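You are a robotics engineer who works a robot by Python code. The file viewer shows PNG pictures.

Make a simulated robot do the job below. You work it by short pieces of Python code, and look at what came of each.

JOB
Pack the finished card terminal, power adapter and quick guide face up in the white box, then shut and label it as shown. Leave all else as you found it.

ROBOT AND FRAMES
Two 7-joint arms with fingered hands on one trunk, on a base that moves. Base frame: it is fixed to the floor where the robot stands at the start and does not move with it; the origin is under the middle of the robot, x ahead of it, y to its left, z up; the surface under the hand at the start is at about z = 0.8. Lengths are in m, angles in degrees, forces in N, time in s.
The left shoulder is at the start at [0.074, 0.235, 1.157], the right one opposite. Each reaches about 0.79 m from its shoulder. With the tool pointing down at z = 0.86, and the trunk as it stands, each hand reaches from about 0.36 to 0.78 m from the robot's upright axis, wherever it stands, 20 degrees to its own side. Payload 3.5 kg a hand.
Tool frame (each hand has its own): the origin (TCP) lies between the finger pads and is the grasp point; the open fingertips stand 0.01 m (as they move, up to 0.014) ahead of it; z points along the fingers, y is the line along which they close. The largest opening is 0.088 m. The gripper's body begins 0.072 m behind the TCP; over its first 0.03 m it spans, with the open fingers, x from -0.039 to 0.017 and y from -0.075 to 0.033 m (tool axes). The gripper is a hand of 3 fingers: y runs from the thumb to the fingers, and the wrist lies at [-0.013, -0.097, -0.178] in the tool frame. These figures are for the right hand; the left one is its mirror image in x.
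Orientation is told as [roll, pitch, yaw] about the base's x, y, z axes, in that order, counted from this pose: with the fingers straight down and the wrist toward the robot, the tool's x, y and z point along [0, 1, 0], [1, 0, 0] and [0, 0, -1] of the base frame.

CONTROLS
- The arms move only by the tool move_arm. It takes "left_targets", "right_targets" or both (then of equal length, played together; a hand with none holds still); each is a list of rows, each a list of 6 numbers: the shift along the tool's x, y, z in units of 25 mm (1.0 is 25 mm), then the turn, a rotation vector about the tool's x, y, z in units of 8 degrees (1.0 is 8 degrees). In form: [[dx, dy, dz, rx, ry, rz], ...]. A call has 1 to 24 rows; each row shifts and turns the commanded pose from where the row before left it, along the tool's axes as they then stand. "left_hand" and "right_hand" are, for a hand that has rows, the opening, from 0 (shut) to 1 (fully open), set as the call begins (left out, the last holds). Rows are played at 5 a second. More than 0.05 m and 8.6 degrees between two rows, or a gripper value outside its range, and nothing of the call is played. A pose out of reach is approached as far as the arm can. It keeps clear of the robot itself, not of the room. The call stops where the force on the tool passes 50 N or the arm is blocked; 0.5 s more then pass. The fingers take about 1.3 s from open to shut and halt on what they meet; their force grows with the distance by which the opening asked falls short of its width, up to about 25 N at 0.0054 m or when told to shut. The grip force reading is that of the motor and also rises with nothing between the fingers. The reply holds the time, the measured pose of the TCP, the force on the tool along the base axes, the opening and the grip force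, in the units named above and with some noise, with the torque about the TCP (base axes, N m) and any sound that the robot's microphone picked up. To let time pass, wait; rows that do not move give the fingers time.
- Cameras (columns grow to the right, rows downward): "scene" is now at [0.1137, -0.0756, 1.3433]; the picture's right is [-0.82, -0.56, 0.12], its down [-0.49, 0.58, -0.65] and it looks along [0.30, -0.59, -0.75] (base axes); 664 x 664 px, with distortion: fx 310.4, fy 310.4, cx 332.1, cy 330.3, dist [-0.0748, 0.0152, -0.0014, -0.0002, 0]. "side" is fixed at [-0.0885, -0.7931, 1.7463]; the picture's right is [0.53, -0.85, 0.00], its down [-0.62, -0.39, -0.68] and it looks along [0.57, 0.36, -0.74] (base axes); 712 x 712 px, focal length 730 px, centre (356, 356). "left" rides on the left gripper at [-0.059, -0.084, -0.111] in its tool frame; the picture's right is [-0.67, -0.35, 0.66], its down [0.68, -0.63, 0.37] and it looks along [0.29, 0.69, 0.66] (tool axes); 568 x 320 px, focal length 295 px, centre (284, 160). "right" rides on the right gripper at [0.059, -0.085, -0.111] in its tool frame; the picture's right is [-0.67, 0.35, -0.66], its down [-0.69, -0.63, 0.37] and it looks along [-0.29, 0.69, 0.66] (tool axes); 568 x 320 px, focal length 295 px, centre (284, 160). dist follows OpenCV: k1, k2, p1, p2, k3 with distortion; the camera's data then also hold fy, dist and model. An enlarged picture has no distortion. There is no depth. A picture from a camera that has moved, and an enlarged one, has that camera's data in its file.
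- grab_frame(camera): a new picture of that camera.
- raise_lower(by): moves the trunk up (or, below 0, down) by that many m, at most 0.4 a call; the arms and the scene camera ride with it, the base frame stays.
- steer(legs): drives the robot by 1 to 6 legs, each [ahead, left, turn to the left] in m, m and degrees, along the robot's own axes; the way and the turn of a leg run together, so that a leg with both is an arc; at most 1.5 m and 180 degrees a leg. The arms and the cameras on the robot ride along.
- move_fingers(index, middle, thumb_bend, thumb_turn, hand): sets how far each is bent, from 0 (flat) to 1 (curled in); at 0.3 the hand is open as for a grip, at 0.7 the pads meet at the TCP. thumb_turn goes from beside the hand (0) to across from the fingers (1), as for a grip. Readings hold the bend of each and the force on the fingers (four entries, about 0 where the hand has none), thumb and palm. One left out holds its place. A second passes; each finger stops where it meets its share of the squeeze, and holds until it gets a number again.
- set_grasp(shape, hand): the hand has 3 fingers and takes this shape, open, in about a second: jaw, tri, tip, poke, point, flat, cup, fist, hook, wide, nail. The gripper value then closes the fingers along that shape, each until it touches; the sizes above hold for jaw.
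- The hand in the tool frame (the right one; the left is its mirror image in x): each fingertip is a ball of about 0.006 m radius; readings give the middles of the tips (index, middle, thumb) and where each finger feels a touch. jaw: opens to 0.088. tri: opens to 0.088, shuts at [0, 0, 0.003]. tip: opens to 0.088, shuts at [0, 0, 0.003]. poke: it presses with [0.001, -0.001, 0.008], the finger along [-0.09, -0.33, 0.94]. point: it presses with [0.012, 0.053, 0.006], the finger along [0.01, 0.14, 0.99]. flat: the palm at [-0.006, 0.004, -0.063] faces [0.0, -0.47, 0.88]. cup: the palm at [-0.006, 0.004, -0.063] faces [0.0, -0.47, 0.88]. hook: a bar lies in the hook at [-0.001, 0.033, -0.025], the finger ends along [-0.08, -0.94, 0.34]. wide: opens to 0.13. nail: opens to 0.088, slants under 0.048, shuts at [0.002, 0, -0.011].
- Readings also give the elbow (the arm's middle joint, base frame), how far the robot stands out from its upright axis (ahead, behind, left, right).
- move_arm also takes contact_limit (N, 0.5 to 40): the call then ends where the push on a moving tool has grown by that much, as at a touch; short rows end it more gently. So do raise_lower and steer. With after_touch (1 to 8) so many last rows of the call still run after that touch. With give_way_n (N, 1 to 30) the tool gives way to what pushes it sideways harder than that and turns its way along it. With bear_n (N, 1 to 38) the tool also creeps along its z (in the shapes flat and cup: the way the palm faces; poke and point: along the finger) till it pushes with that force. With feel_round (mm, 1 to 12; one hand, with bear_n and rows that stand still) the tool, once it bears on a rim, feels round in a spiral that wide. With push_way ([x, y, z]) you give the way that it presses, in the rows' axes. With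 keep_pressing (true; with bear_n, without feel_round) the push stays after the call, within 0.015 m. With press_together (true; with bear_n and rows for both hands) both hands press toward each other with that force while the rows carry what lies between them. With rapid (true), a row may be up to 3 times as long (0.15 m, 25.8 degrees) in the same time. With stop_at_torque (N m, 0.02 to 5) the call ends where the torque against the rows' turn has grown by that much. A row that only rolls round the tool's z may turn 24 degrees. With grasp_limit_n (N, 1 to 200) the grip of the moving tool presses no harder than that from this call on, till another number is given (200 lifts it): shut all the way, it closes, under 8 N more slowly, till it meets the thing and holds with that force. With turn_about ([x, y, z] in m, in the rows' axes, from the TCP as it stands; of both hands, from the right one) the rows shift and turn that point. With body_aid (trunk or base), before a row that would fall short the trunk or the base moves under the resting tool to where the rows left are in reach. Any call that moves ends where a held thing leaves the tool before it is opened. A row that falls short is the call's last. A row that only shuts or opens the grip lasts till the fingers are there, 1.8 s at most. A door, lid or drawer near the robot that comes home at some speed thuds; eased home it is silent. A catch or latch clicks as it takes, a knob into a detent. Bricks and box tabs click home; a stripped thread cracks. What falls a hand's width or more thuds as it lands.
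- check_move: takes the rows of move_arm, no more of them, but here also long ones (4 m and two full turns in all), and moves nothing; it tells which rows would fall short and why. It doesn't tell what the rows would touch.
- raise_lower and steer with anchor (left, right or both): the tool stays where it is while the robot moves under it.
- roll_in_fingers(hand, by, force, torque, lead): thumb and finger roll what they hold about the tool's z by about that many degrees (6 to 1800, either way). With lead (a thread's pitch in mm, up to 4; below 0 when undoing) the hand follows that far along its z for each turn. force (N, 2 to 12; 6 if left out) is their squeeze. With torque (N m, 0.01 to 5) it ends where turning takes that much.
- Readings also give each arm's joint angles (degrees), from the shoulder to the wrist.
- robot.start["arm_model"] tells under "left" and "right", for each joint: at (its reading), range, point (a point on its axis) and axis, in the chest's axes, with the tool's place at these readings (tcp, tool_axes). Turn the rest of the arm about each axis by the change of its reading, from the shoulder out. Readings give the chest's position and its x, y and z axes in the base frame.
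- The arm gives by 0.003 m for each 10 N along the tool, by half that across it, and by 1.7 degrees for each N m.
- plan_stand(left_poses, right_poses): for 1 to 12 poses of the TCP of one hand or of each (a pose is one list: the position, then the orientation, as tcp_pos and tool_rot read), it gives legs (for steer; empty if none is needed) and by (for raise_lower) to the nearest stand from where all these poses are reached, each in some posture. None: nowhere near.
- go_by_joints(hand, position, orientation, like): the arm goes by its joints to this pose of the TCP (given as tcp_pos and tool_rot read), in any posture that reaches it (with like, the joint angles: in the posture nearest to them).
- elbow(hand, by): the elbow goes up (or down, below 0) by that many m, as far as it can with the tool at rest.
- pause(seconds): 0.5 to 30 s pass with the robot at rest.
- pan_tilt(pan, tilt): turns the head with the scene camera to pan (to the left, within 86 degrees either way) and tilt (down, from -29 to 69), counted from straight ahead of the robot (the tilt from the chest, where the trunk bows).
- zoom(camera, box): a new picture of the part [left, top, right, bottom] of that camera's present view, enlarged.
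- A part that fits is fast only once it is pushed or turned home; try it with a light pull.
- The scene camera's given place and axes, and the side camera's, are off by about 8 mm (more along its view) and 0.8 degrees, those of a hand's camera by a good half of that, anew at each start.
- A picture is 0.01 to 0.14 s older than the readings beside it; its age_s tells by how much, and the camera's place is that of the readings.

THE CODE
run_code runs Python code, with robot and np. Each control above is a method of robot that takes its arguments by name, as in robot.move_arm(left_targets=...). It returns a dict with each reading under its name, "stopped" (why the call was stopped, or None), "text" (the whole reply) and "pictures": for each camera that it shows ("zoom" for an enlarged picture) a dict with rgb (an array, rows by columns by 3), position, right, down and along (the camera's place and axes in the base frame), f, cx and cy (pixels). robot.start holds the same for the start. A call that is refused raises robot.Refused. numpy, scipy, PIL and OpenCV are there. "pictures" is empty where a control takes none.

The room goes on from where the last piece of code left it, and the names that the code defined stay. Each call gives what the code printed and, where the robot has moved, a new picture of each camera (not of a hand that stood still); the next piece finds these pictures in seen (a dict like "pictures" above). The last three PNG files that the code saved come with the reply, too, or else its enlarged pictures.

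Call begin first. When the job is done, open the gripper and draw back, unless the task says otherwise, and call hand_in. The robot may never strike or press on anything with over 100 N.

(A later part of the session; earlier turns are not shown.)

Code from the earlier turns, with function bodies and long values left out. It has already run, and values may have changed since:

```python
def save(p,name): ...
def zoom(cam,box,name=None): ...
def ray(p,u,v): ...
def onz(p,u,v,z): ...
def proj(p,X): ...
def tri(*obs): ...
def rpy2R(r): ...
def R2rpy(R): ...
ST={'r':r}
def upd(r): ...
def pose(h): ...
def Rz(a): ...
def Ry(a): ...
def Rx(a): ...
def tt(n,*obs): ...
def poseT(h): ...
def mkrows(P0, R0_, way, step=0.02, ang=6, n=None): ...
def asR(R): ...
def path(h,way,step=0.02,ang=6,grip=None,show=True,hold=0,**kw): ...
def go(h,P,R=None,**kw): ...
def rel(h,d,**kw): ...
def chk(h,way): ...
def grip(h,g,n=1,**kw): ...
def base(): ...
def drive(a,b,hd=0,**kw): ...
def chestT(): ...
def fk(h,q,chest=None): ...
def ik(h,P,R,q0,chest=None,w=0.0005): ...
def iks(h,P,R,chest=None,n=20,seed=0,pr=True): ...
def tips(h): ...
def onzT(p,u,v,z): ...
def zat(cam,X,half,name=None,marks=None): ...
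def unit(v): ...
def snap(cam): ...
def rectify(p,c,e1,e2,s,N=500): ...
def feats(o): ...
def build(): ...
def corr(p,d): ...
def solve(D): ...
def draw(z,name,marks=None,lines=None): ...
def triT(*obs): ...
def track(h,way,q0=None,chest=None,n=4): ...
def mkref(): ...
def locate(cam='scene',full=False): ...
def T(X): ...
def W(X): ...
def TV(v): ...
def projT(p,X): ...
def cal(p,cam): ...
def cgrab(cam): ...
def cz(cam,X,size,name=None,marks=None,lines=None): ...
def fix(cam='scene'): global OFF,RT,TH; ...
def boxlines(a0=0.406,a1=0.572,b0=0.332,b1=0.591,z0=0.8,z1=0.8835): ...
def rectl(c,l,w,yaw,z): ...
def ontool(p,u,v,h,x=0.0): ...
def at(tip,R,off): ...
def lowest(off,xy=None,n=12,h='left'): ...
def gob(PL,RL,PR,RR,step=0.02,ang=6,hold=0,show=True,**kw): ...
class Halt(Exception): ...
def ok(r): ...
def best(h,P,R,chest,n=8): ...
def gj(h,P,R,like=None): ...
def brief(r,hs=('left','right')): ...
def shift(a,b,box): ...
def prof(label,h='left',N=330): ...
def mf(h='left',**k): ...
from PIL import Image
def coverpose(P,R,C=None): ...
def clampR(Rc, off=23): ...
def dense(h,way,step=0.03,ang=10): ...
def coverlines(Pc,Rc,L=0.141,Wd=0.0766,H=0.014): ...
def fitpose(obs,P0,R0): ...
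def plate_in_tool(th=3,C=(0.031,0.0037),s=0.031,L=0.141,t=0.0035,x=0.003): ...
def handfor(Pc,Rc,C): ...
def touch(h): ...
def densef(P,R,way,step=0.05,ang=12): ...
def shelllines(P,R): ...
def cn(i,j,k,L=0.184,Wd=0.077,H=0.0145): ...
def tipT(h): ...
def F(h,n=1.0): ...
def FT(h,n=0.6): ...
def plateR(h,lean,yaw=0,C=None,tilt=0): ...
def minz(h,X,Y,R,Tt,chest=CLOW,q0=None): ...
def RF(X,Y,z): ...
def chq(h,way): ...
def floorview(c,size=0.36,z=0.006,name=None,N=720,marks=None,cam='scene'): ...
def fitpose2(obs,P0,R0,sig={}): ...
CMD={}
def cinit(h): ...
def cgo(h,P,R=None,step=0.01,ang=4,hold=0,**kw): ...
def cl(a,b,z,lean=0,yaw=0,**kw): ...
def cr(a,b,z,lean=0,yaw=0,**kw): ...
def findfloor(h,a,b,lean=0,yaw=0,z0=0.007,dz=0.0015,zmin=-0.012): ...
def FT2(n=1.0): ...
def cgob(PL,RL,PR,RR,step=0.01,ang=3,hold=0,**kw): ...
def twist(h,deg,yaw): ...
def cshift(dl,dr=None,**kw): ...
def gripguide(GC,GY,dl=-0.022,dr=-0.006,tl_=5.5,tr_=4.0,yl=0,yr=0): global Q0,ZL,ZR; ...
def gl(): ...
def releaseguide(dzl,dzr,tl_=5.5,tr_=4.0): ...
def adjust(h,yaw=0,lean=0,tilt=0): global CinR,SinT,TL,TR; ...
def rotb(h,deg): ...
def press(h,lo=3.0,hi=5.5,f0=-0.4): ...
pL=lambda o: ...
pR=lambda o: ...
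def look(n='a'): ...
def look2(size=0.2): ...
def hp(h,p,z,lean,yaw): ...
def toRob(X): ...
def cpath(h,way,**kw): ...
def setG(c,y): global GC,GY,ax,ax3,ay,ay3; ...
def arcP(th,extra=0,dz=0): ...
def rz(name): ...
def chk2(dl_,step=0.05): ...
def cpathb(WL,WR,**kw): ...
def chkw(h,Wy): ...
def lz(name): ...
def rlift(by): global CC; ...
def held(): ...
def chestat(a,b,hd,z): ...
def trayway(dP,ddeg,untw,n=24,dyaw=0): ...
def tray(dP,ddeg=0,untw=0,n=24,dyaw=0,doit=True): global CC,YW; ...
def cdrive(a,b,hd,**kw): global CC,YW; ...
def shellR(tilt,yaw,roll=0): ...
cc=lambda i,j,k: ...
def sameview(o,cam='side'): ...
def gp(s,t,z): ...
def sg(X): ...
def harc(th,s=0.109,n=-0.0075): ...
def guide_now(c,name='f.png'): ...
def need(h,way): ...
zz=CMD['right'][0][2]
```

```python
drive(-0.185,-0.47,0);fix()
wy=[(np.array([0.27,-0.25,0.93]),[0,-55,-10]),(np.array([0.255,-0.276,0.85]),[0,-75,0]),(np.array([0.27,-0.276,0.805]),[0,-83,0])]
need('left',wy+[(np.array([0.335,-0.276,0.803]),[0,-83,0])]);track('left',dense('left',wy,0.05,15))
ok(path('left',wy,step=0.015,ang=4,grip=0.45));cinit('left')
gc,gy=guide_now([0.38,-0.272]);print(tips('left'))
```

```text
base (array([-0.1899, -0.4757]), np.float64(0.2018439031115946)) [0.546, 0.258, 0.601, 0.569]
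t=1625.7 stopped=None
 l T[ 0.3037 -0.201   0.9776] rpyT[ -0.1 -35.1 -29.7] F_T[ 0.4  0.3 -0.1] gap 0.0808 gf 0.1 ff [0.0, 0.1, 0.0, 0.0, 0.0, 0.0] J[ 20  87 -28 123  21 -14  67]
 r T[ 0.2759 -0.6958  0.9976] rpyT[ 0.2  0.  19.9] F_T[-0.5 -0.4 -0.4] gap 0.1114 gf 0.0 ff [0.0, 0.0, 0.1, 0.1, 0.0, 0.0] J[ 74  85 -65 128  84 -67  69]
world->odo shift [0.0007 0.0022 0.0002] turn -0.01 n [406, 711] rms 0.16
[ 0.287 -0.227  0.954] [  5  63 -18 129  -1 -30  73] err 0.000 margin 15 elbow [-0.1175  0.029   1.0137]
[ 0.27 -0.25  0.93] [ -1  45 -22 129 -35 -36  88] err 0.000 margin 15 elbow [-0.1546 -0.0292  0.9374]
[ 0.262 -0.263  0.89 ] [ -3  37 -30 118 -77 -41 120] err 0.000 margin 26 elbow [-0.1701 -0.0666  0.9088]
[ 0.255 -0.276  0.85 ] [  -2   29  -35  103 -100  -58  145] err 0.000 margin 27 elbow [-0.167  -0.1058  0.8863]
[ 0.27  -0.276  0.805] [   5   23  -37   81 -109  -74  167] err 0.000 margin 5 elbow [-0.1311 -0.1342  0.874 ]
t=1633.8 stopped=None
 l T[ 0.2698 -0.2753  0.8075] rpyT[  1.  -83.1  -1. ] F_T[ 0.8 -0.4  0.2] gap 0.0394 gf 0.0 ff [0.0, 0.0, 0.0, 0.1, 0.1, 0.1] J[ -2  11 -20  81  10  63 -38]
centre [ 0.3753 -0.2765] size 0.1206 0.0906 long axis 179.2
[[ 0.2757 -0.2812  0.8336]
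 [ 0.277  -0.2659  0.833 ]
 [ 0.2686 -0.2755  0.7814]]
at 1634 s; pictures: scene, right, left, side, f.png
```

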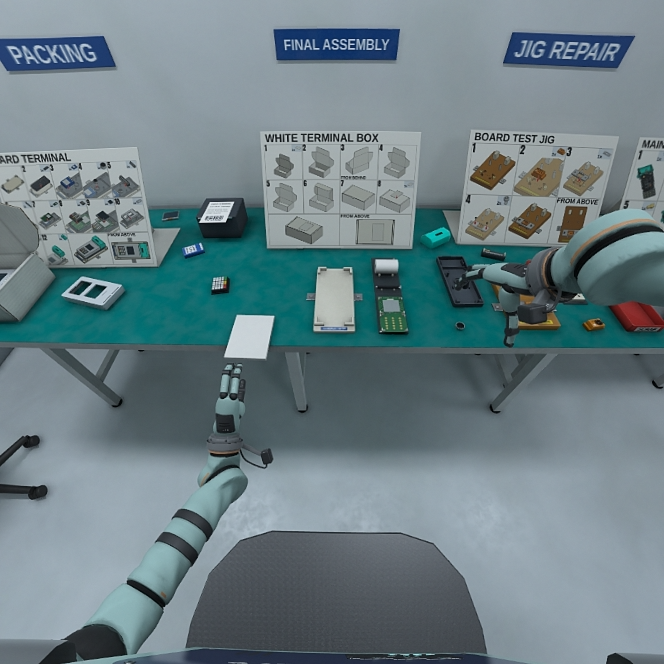

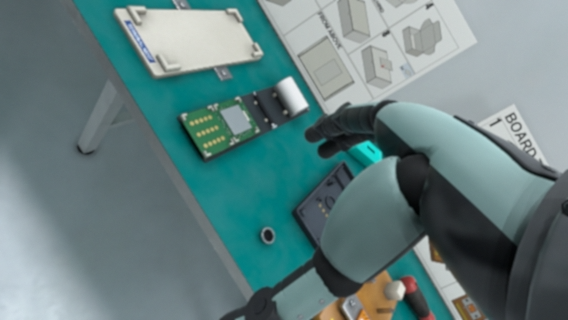

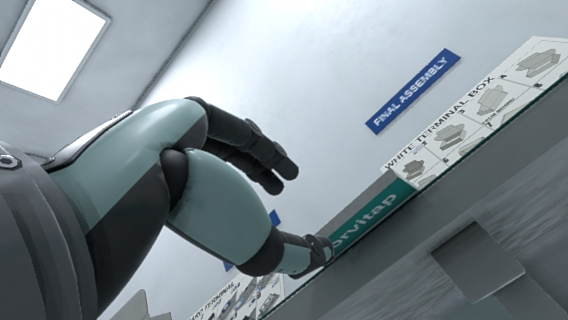

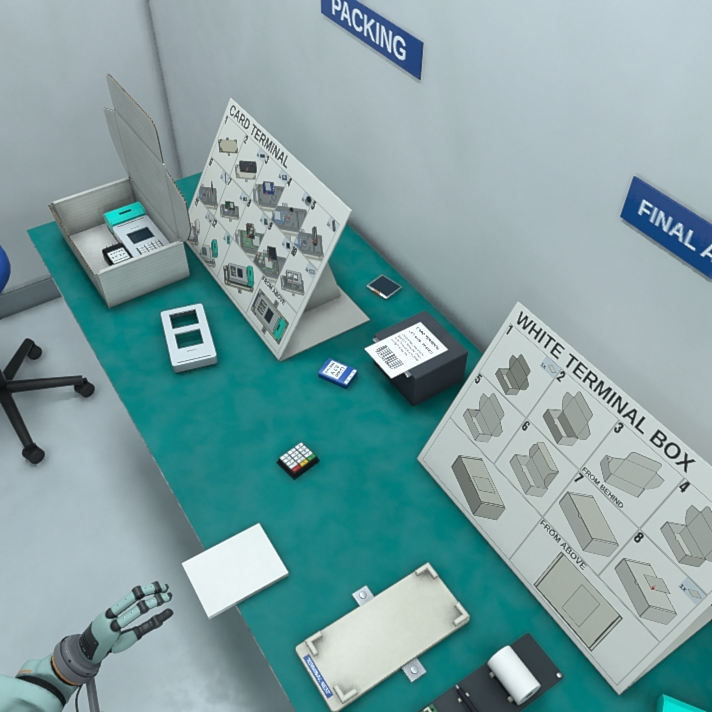

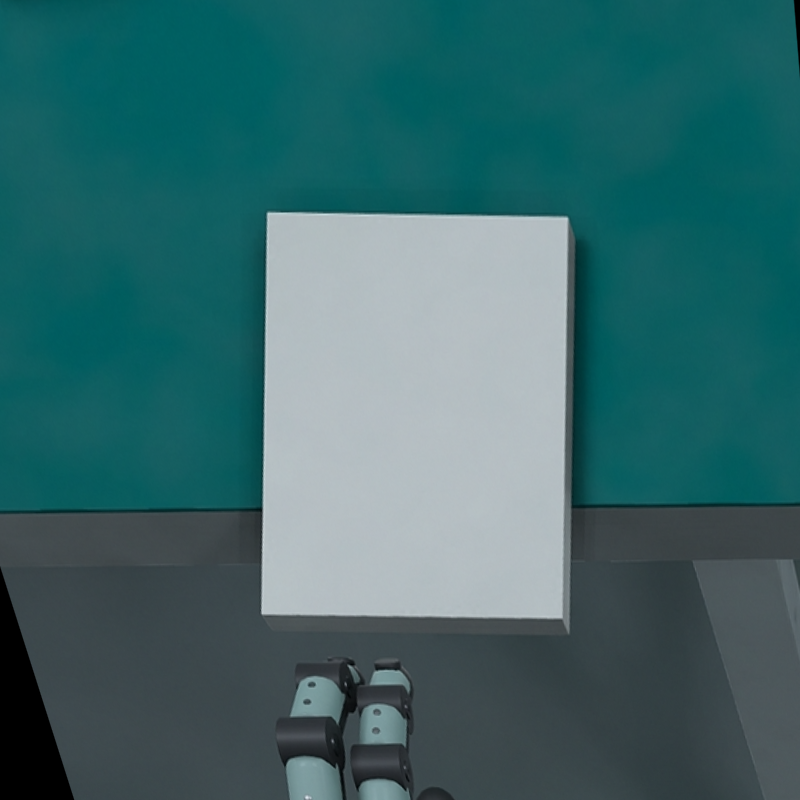

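```python
RP=rpy2R([0,-84,-0.8])
ok(cgo('left',np.array([0.30,-0.2765,0.804]),RP,step=0.006))
ok(cgo('left',np.array([0.333,-0.2765,0.804]),RP,step=0.003,contact_limit=5))
grip('left',0.2,n=3);print(tips('left'))
cz('left',[0.335,-0.2765,0.8],0.08,'l.png');cz('side',[0.335,-0.2765,0.8],0.16,'sd.png');0
```

```text
t=1639.8 stopped=None
 l T[ 0.3326 -0.278   0.8035] rpyT[ -2.7 -83.8   2. ] F_T[-0.2 -0.8 -0.3] gap 0.0193 gf 0.1 ff [0.0, 0.0, 0.0, 0.0, 0.1, 0.0] J[ 10  10 -18  68  10  65 -35]
[[ 0.3375 -0.2828  0.8176]
 [ 0.3372 -0.2694  0.8186]
 [ 0.3328 -0.2783  0.7876]]
at 1640 s; pictures: scene, left, side, l.png, sd.png
```

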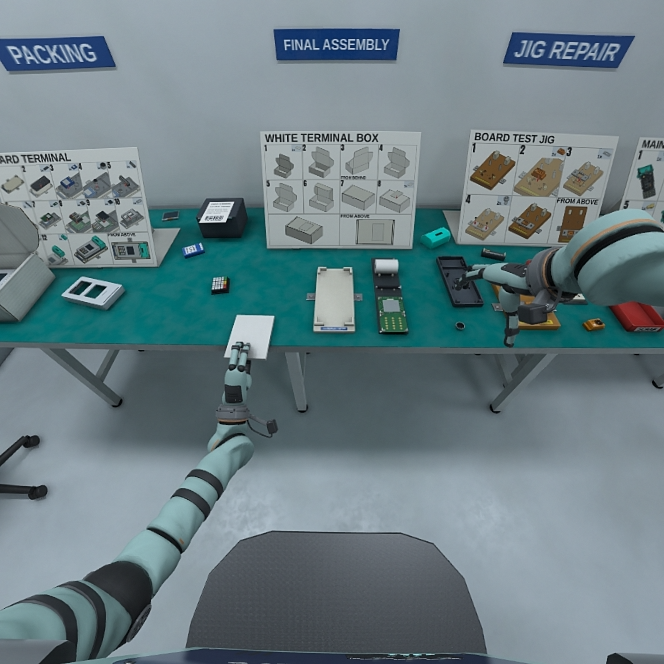

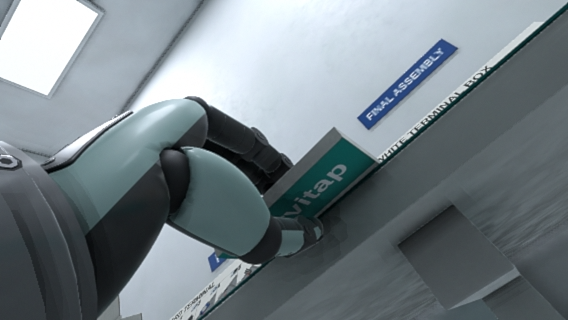

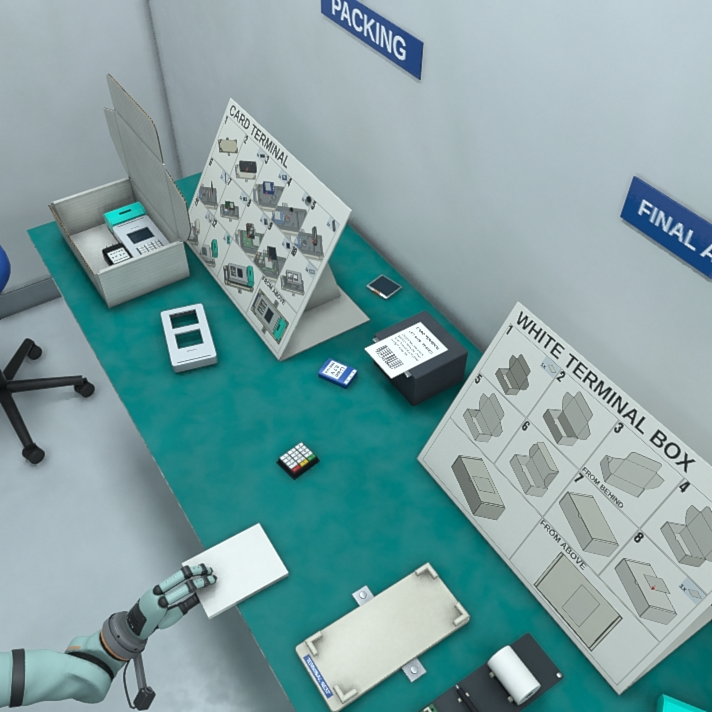

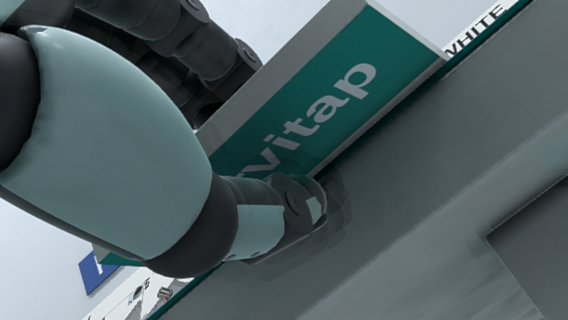

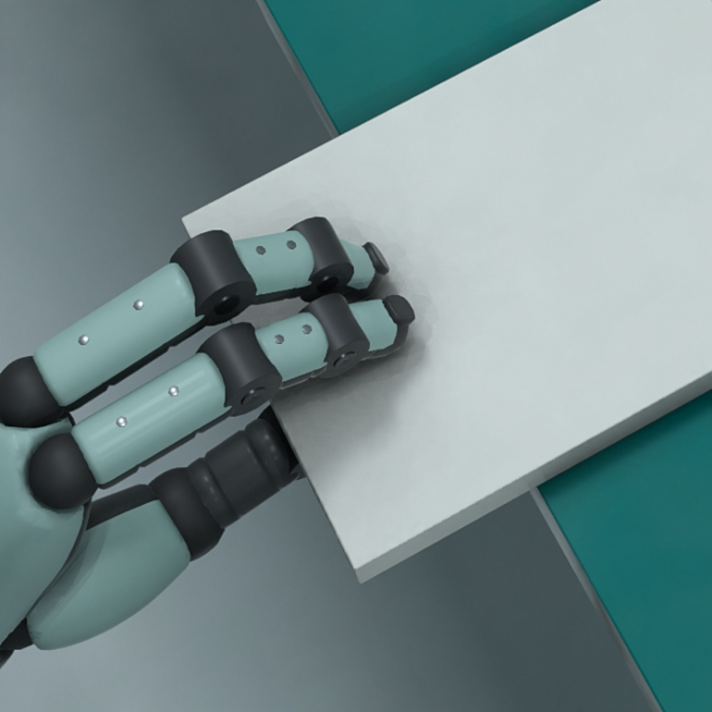

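```python
ok(cgo('left',CMD['left'][0]+[0.002,0,0.002]))
grip('left',0.0,n=2,grasp_limit_n=15);r=upd(robot.pause(seconds=1));brief(r,('left',));print(tips('left'),r.get('left_touch'))
ok(cgo('left',CMD['left'][0]+[0,0,0.006],step=0.002));r=upd(robot.pause(seconds=1));brief(r,('left',));print(r.get('left_touch'))
cz('left',[0.335,-0.2765,0.8],0.1,'l.png');cz('side',[0.36,-0.2765,0.8],0.2,'sd.png');0
```

```text
t=1641.9 stopped=None
 l T[ 0.3355 -0.2781  0.8049] rpyT[ -2.7 -83.8   2.1] F_T[ 0.  -0.1  0.5] gap 0.0053 gf 14.6 ff [7.8, 4.5, 0.0, 0.1, 12.3, 0.0] J[ 10  10 -18  68  10  65 -35]
t=1642.9 stopped=None
 l T[ 0.3354 -0.2783  0.805 ] rpyT[ -2.1 -83.9   1.5] F_T[-0.1 -0.2 -0.1] gap 0.0049 gf 15.1 ff [8.2, 4.6, 0.0, 0.0, 12.7, 0.1] J[ 10  10 -18  68  10  65 -35]
[[ 0.339  -0.2821  0.8113]
 [ 0.3392 -0.2684  0.8117]
 [ 0.3368 -0.2783  0.7956]] [[-0.0029, 0.0024, 0.0032], [0.0097, 0.0026, 0.0036], [0.0004, -0.0058, 0.0019]]
t=1644.8 stopped=None
 l T[ 0.3358 -0.2785  0.8121] rpyT[ -2.4 -83.7   1.8] F_T[-0.2 -0.8 -1. ] gap 0.0050 gf 15.2 ff [8.2, 4.3, 0.0, 0.1, 12.8, 0.1] J[ 10  10 -18  70  11  63 -35]
[[-0.0042, 0.0026, 0.0032], [0.0101, 0.0027, 0.0032], [-0.0007, -0.0055, 0.0023]]
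at 1645 s; pictures: scene, left, side, l.png, sd.png
```

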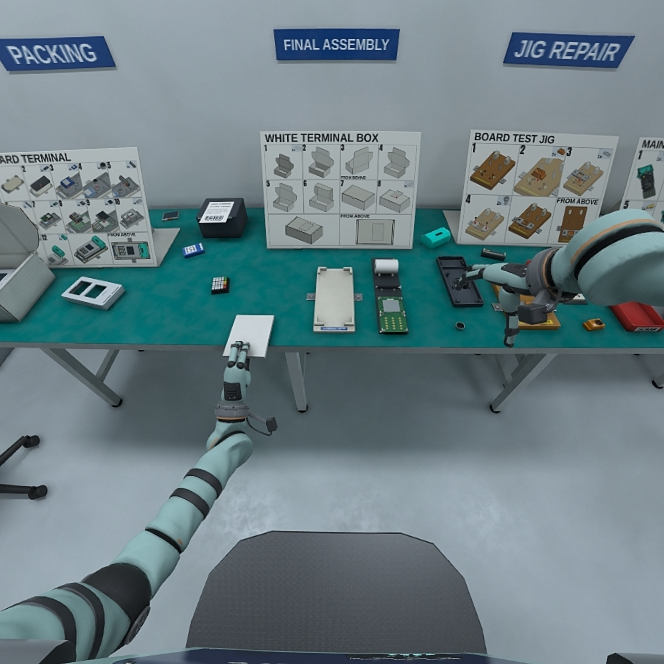

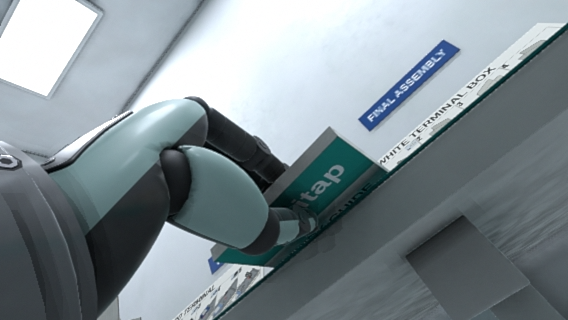

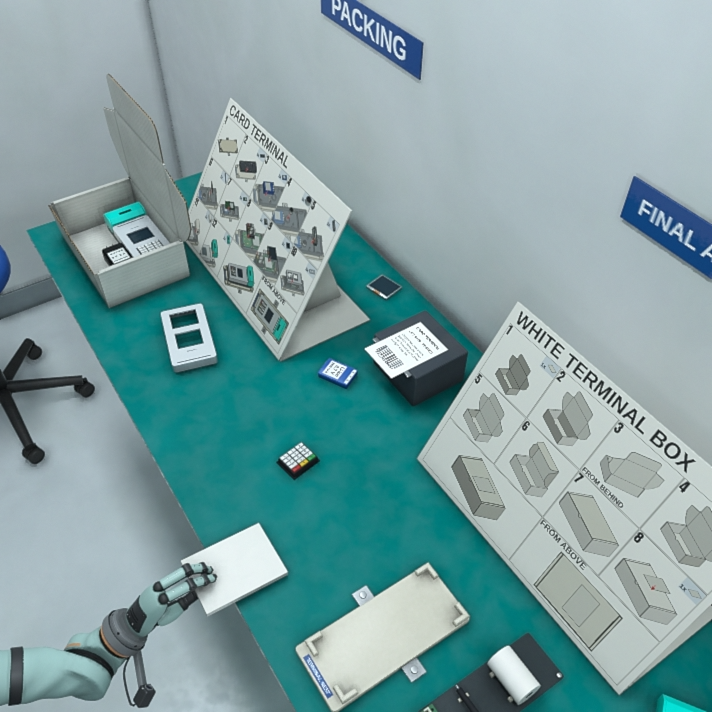

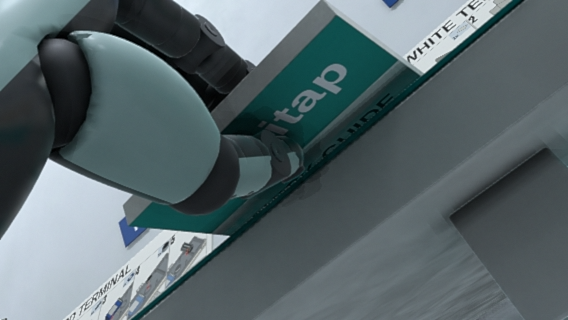

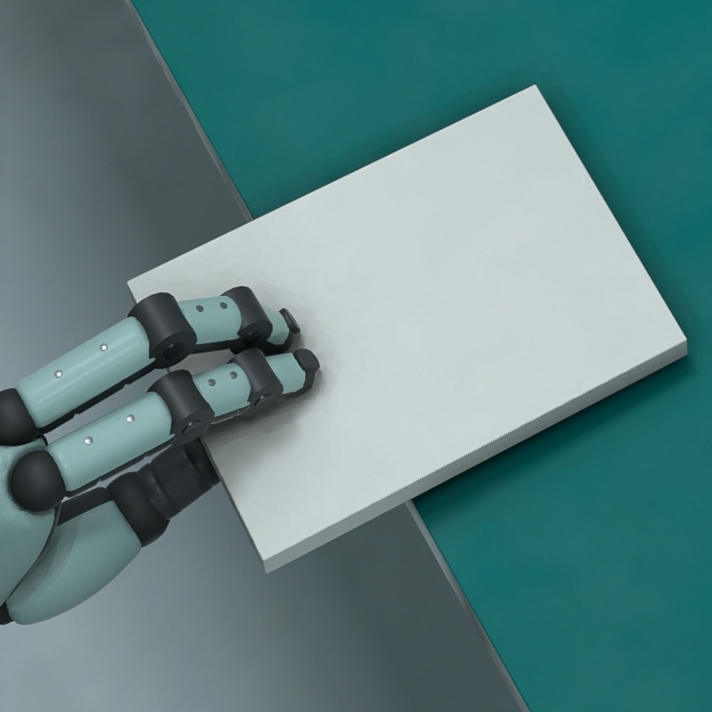

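```python
wy=[(np.array([0.34,-0.277,0.855]),[0,-70,0]),(np.array([0.39,-0.277,0.915]),[0,-45,-5]),(np.array([0.45,-0.26,0.96]),[0,-15,-35])]
need('left',wy)
lz0=zoom('left',[200,100,420,300]);Image.fromarray(np.asarray(lz0['rgb']).astype(np.uint8)).save('l0.png')
ok(path('left',wy,step=0.01,ang=3));cinit('left')
lz0=zoom('left',[200,100,420,300]);Image.fromarray(np.asarray(lz0['rgb']).astype(np.uint8)).save('l1.png')
```

```text
t=1651.8 stopped=None
 l T[ 0.4499 -0.2604  0.9584] rpyT[  0.3 -14.8 -35.5] F_T[-0.4  0.1 -0.9] gap 0.0037 gf 14.6 ff [7.9, 4.5, 0.1, 0.1, 12.6, 0.0] J[ 48  33  -6  83  77 -82   6]
at 1652 s; pictures: scene, left, side, l0.png, l1.png
```

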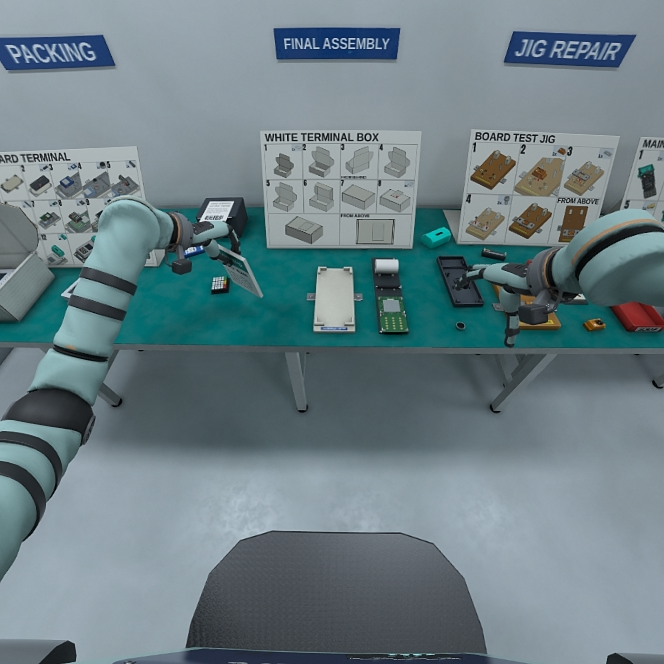

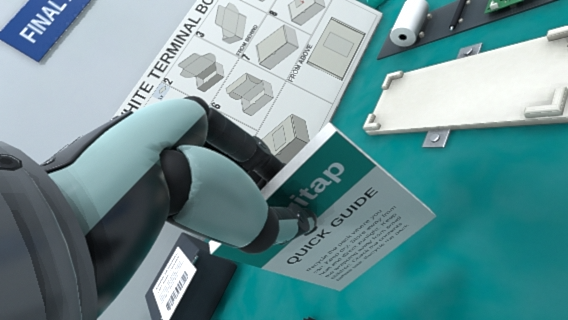

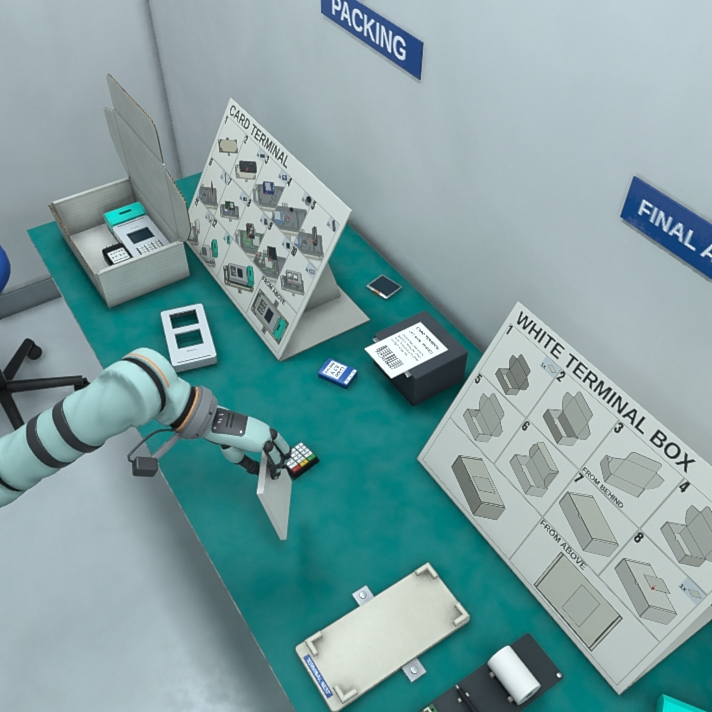

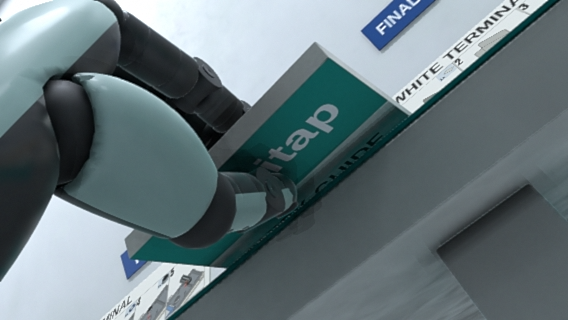

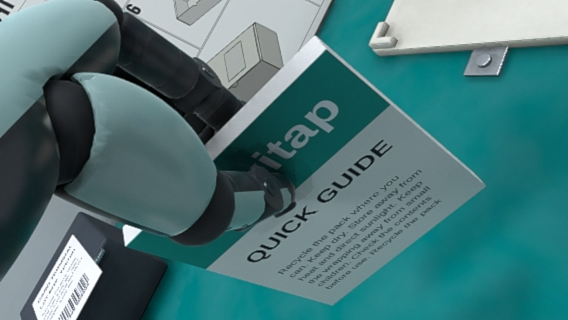

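```python
wy=[(np.array([0.40,-0.26,1.02]),[0,15,-88.7])];need('left',wy);ok(path('left',wy,step=0.012,ang=4))
drive(-0.135,-0.47,0);drive(-0.135,0.19,0);fix();cinit('left')
z1=cz('scene',[0.5,0.46,0.85],0.32,'s.png');z3=cz('side',[0.5,0.46,0.85],0.32,'sd.png');print(poseT('left')[0])
```

```text
t=1655.3 stopped=None
 l T[ 0.3991 -0.2592  1.0204] rpyT[  0.4  14.8 -88.6] F_T[-0.1  0.3  0.2] gap 0.0042 gf 15.1 ff [8.9, 4.7, 0.0, 0.0, 13.4, 0.1] J[  74   38  -25   62  124 -132  -11]
base (array([-0.1362, -0.4687]), np.float64(0.4149296430944105)) [0.655, 0.26, 0.42, 0.57]
t=1656.9 stopped=None
 l T[ 0.456  -0.2518  1.0188] rpyT[  0.3  14.8 -88.6] F_T[ 0.4 -0.2 -0.9] gap 0.0043 gf 15.2 ff [8.7, 4.6, 0.1, 0.0, 13.5, 0.0] J[  74   38  -25   62  125 -132  -10]
 r T[ 0.3327 -0.6899  0.9961] rpyT[ 0.3  0.1 19.9] F_T[-0.3 -0.3  0.1] gap 0.1114 gf 0.0 ff [0.0, 0.1, 0.0, 0.0, 0.0, 0.0] J[ 74  85 -65 129  84 -67  70]
base (array([-0.1344,  0.1875]), np.float64(0.6149296430944098)) [0.653, 0.26, 0.417, 0.571]
t=1660.7 stopped=None
 l T[0.4545 0.4052 1.02  ] rpyT[  0.3  14.9 -88.4] F_T[ 0.1 -0.4 -0.1] gap 0.0034 gf 15.3 ff [9.3, 4.5, 0.0, 0.0, 13.6, 0.0] J[  74   38  -25   62  124 -132  -11]
 r T[ 0.3302 -0.0329  0.9965] rpyT[ 0.2  0.  20.2] F_T[-1.6  0.4 -0.4] gap 0.1114 gf 0.1 ff [0.0, 0.0, 0.0, 0.0, 0.1, 0.0] J[ 74  85 -65 128  84 -67  69]
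world->odo shift [ 0.0006 -0.0054  0.0001] turn 0.02 n [376, 694] rms 0.19
[0.454  0.4104 1.02  ]
at 1661 s; pictures: scene, right, left, side, s.png, sd.png
```

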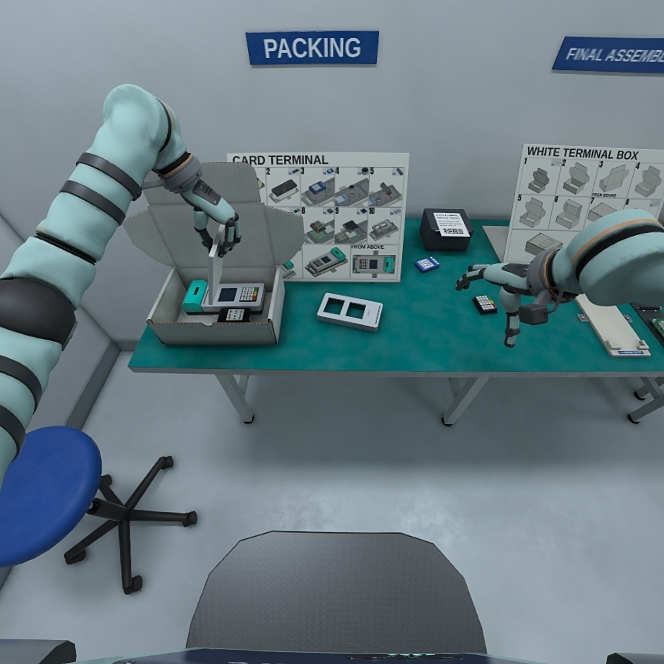

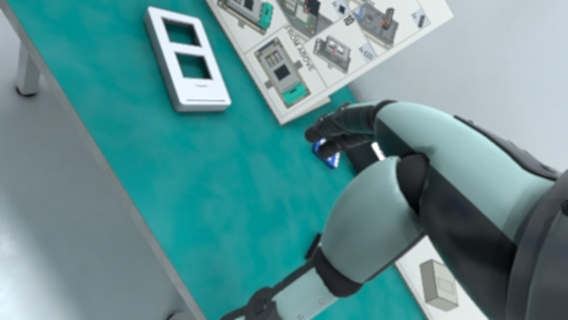

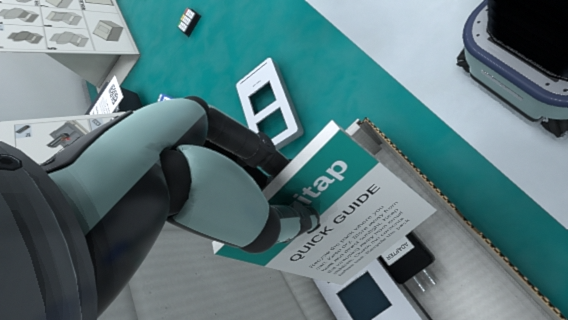

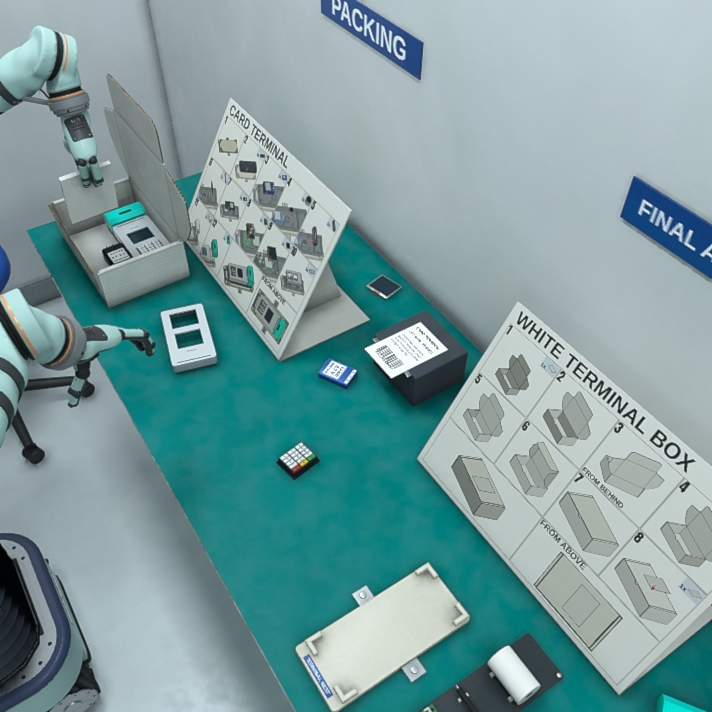

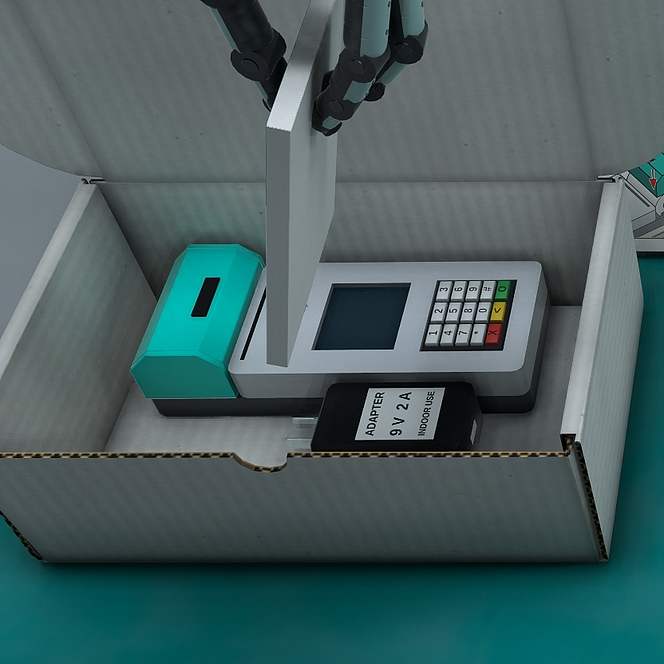

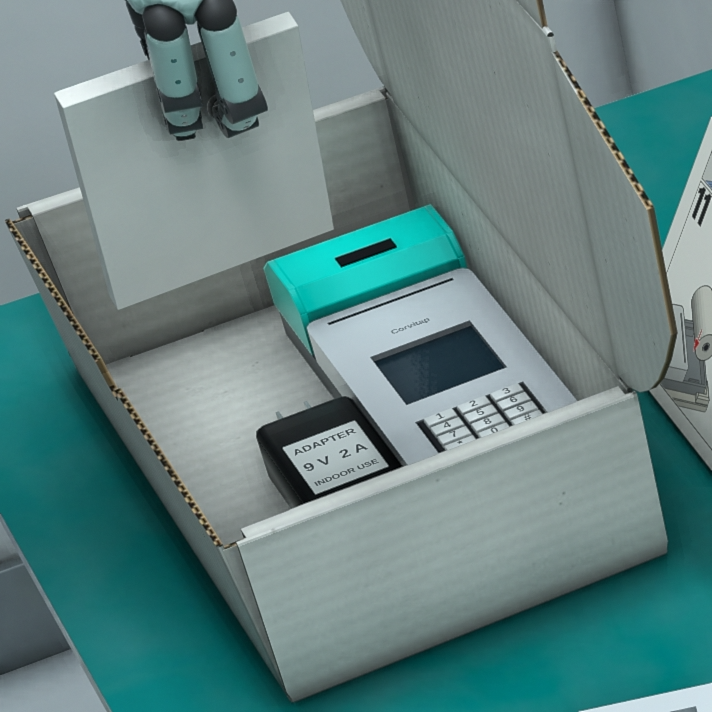

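```python
print('hood',onzT(z1,229,368,0.832),onzT(z1,266,268,0.832),onzT(z3,309,323,0.832),onzT(z3,468,268,0.832))
print('term',onzT(z1,400,372,0.832),onzT(z1,527,360,0.832),onzT(z1,541,268,0.832),onzT(z1,420,263,0.832))
print('wall in',onzT(z1,561,433,0.8835),onzT(z1,602,184,0.8835))
P,R=poseT('left');gt={}
for k,a,b in [('footnear',(286,366),(118,309)),('footfar',(333,216),(333,230)),('topnear',(291,131),(63,107))]:
    X,e=triT((z1,*a),(z3,*b));gt[k]=R.T@(X-P);print(k,gt[k].round(4),e)
FT_=(gt['footnear']+gt['footfar'])/2
def layP(p,foot): R=rpy2R([0,p,-88.7]);return at(np.array(foot),R,FT_),R
wy=[layP(35,[0.50,0.49,0.90]),layP(50,[0.507,0.507,0.86]),layP(50,[0.507,0.507,0.83])]
print(chq('left',wy));track('left',wy);0
```

```text
hood [0.4961 0.5182 0.832 ] [0.5654 0.5199 0.832 ] [0.4955 0.5187 0.832 ] [0.5691 0.5194 0.832 ]
term [0.4952 0.4359 0.832 ] [0.5043 0.3768 0.832 ] [0.5682 0.3806 0.832 ] [0.5706 0.4426 0.832 ]
wall in [0.4144 0.3376 0.8835] [0.572  0.3426 0.8835]
footnear [-0.0426 -0.0039  0.099 ] [0.0001, 0.0001]
footfar [ 0.0472 -0.0058  0.1005] [0.0008, 0.0008]
topnear [-0.0431  0.0028 -0.0212] [0.0004, 0.0004]
left hand would fall short: row 2, 3 (row 2: the arm is stretched; short by 0.017 m and 4.0 degrees; the last pose is in reach with the trunk moved by -0.15 m; with body_aid the robot looks for a place from which the rows are in reach)
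[0.499 0.429 0.979] [  87   26  -39   30  102 -122  -31] err 0.000 margin 28 elbow [0.2312 0.4577 1.1501]
[0.507 0.427 0.92 ] [  90   14  -52   11   89 -106  -42] err 0.056 margin 9 elbow [0.2297 0.39   1.1416]
[0.507 0.427 0.89 ] [  88   14  -62   11   96 -101  -44] err 0.085 margin 9 elbow [0.2276 0.3903 1.1263]
at 1661 s; pictures: scene, side
```

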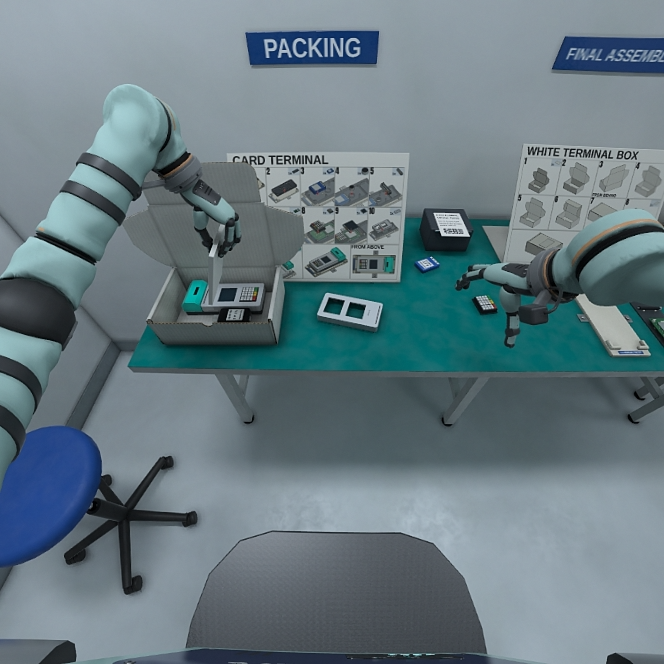

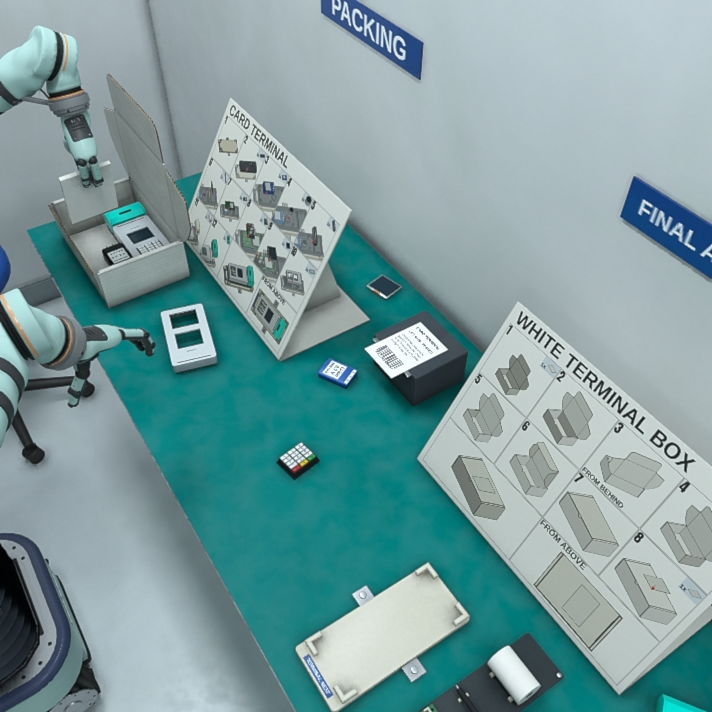

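```python
print(base(), poseT('left'), poseT('right'))
```

```text
(array([-0.135 ,  0.1928]), np.float64(0.5983054038054156)) (array([0.454 , 0.4104, 1.02  ]), array([[ 0.9996,  0.027 , -0.0019],
       [ 0.0265, -0.966 ,  0.2572],
       [ 0.0051, -0.2571, -0.9664]])) (array([ 0.3295, -0.0277,  0.9965]), array([[-0.3453,  0.9385, -0.0012],
       [ 0.9385,  0.3453,  0.0033],
       [ 0.0035, -0.    , -1.    ]]))
at 1661 s; pictures: none, as the robot has not moved
```

```python
P,R=poseT('left')
way=[(P+np.array([-0.095,0,0.0]),R)]
print(chq('left',way))
need('left',way)
ok(path('left',way,step=0.012))
print(poseT('right')[0])
r=drive(-0.04,0.19,0)
fix()
print(base(),poseT('left')[0],poseT('right')[0])
print(chq('left',[layP(35,[0.50,0.49,0.90]),layP(50,[0.507,0.507,0.86]),layP(50,[0.507,0.507,0.83])]))
```

```text
every row is in reach
t=1662.8 stopped=None
 l T[0.3563 0.4114 1.0212] rpyT[  0.3  14.8 -88.4] F_T[-0.5  0.3 -1.1] gap 0.0037 gf 15.0 ff [9.7, 3.7, 0.0, 0.0, 13.3, 0.0] J[  62   51  -26   94  134 -128    5]
[ 0.331  -0.0261  0.997 ]
base (array([-0.0434,  0.1907]), np.float64(-0.40169459619458436)) [0.558, 0.263, 0.494, 0.569]
t=1664.7 stopped=None
 l T[0.4515 0.4022 1.0222] rpyT[  0.3  14.7 -89.1] F_T[ 0.9 -0.2 -0.2] gap 0.0037 gf 14.6 ff [9.8, 4.1, 0.0, 0.1, 13.8, 0.0] J[  62   51  -26   94  134 -128    5]
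 r T[ 0.4204 -0.0345  0.9984] rpyT[ 0.1 -0.1 19.3] F_T[ 0.1 -0.4 -0.3] gap 0.1114 gf 0.0 ff [0.0, 0.0, 0.0, 0.1, 0.0, 0.0] J[ 74  85 -65 128  84 -67  69]
world->odo shift [-0.0008  0.     -0.0001] turn -0.0 n [279, 707] rms 0.2
(array([-0.0427,  0.1907]), np.float64(-0.40014780481535084)) [0.4523 0.4021 1.0222] [ 0.4211 -0.0345  0.9984]
every row is in reach
at 1665 s; pictures: scene, right, left, side, 2407_zoom.png, 2408_zoom.png
```

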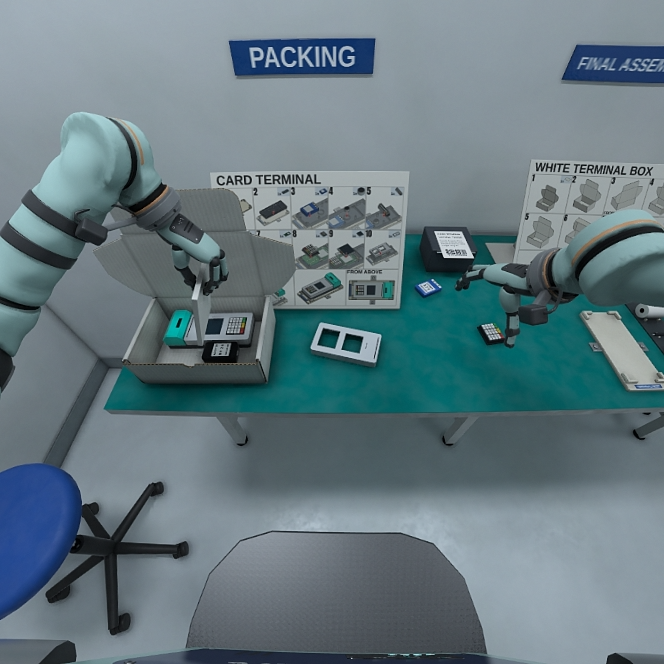

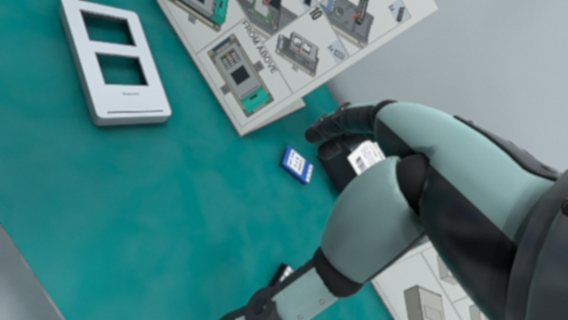

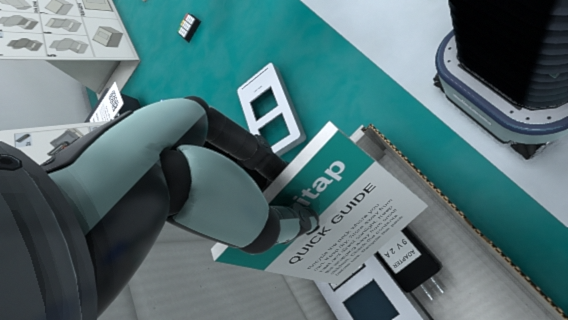

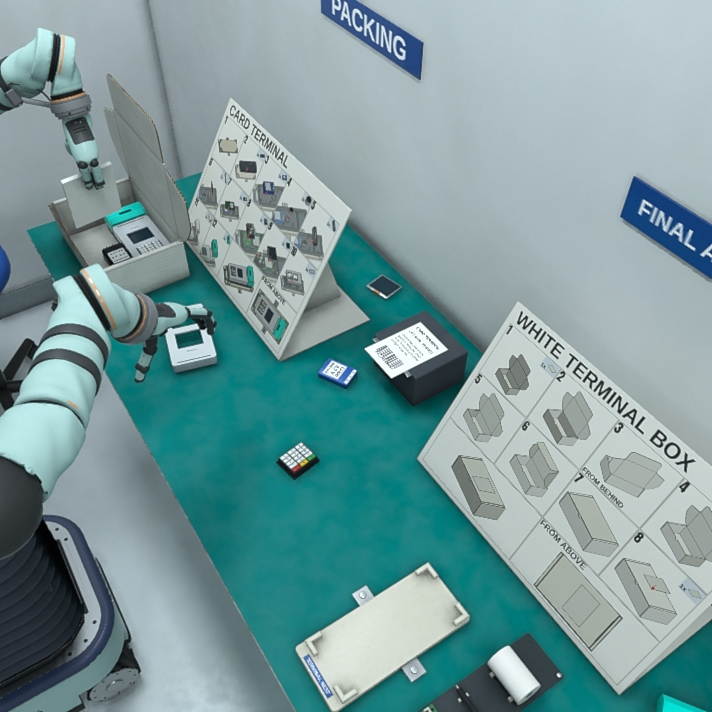

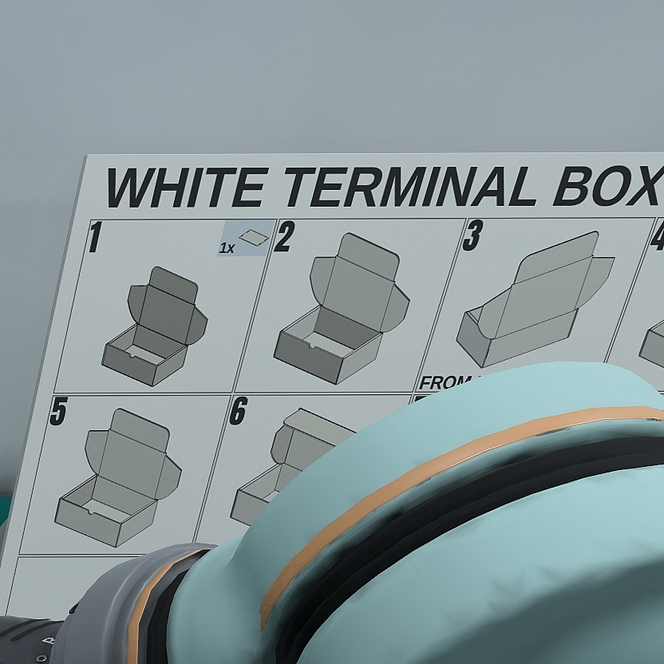

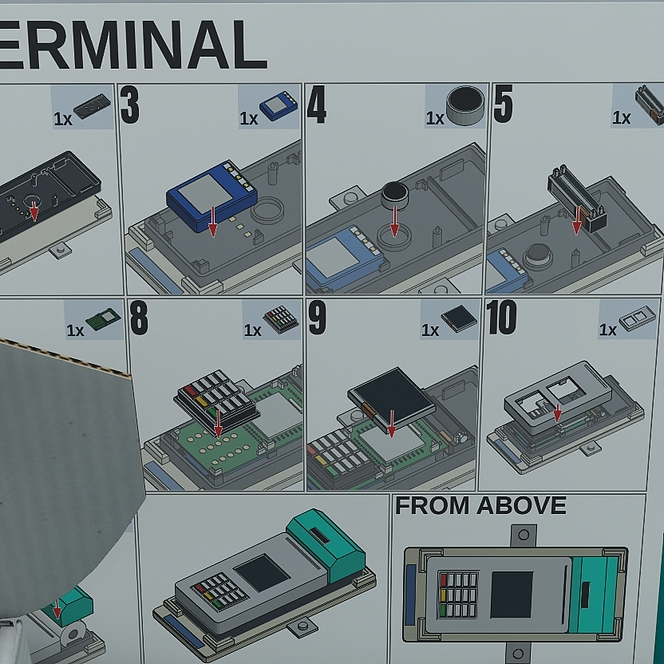

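```python
way=[layP(35,[0.495,0.49,0.91]),layP(50,[0.503,0.505,0.865])]
need('left',way)
ok(path('left',way,step=0.01,ang=4))
cinit('left')
P,R=poseT('left');print(P+R@FT_, P+R@np.array([0.013,-0.097,-0.178]))
z=cz('side',[0.5,0.44,0.92],0.40,'a.png')
z=cz('scene',[0.5,0.44,0.88],0.36,'b.png')
```

```text
t=1667.8 stopped=None
 l T[0.5054 0.4241 0.9222] rpyT[ -0.1  50.1 -88.7] F_T[-0.6  0.1 -0.4] gap 0.0042 gf 14.7 ff [9.3, 4.4, 0.0, 0.1, 13.2, 0.1] J[  68   37  -47   76  111 -140    7]
[0.5057 0.5038 0.862 ] [0.5204 0.3501 1.1108]
at 1668 s; pictures: scene, left, side, a.png, b.png
```

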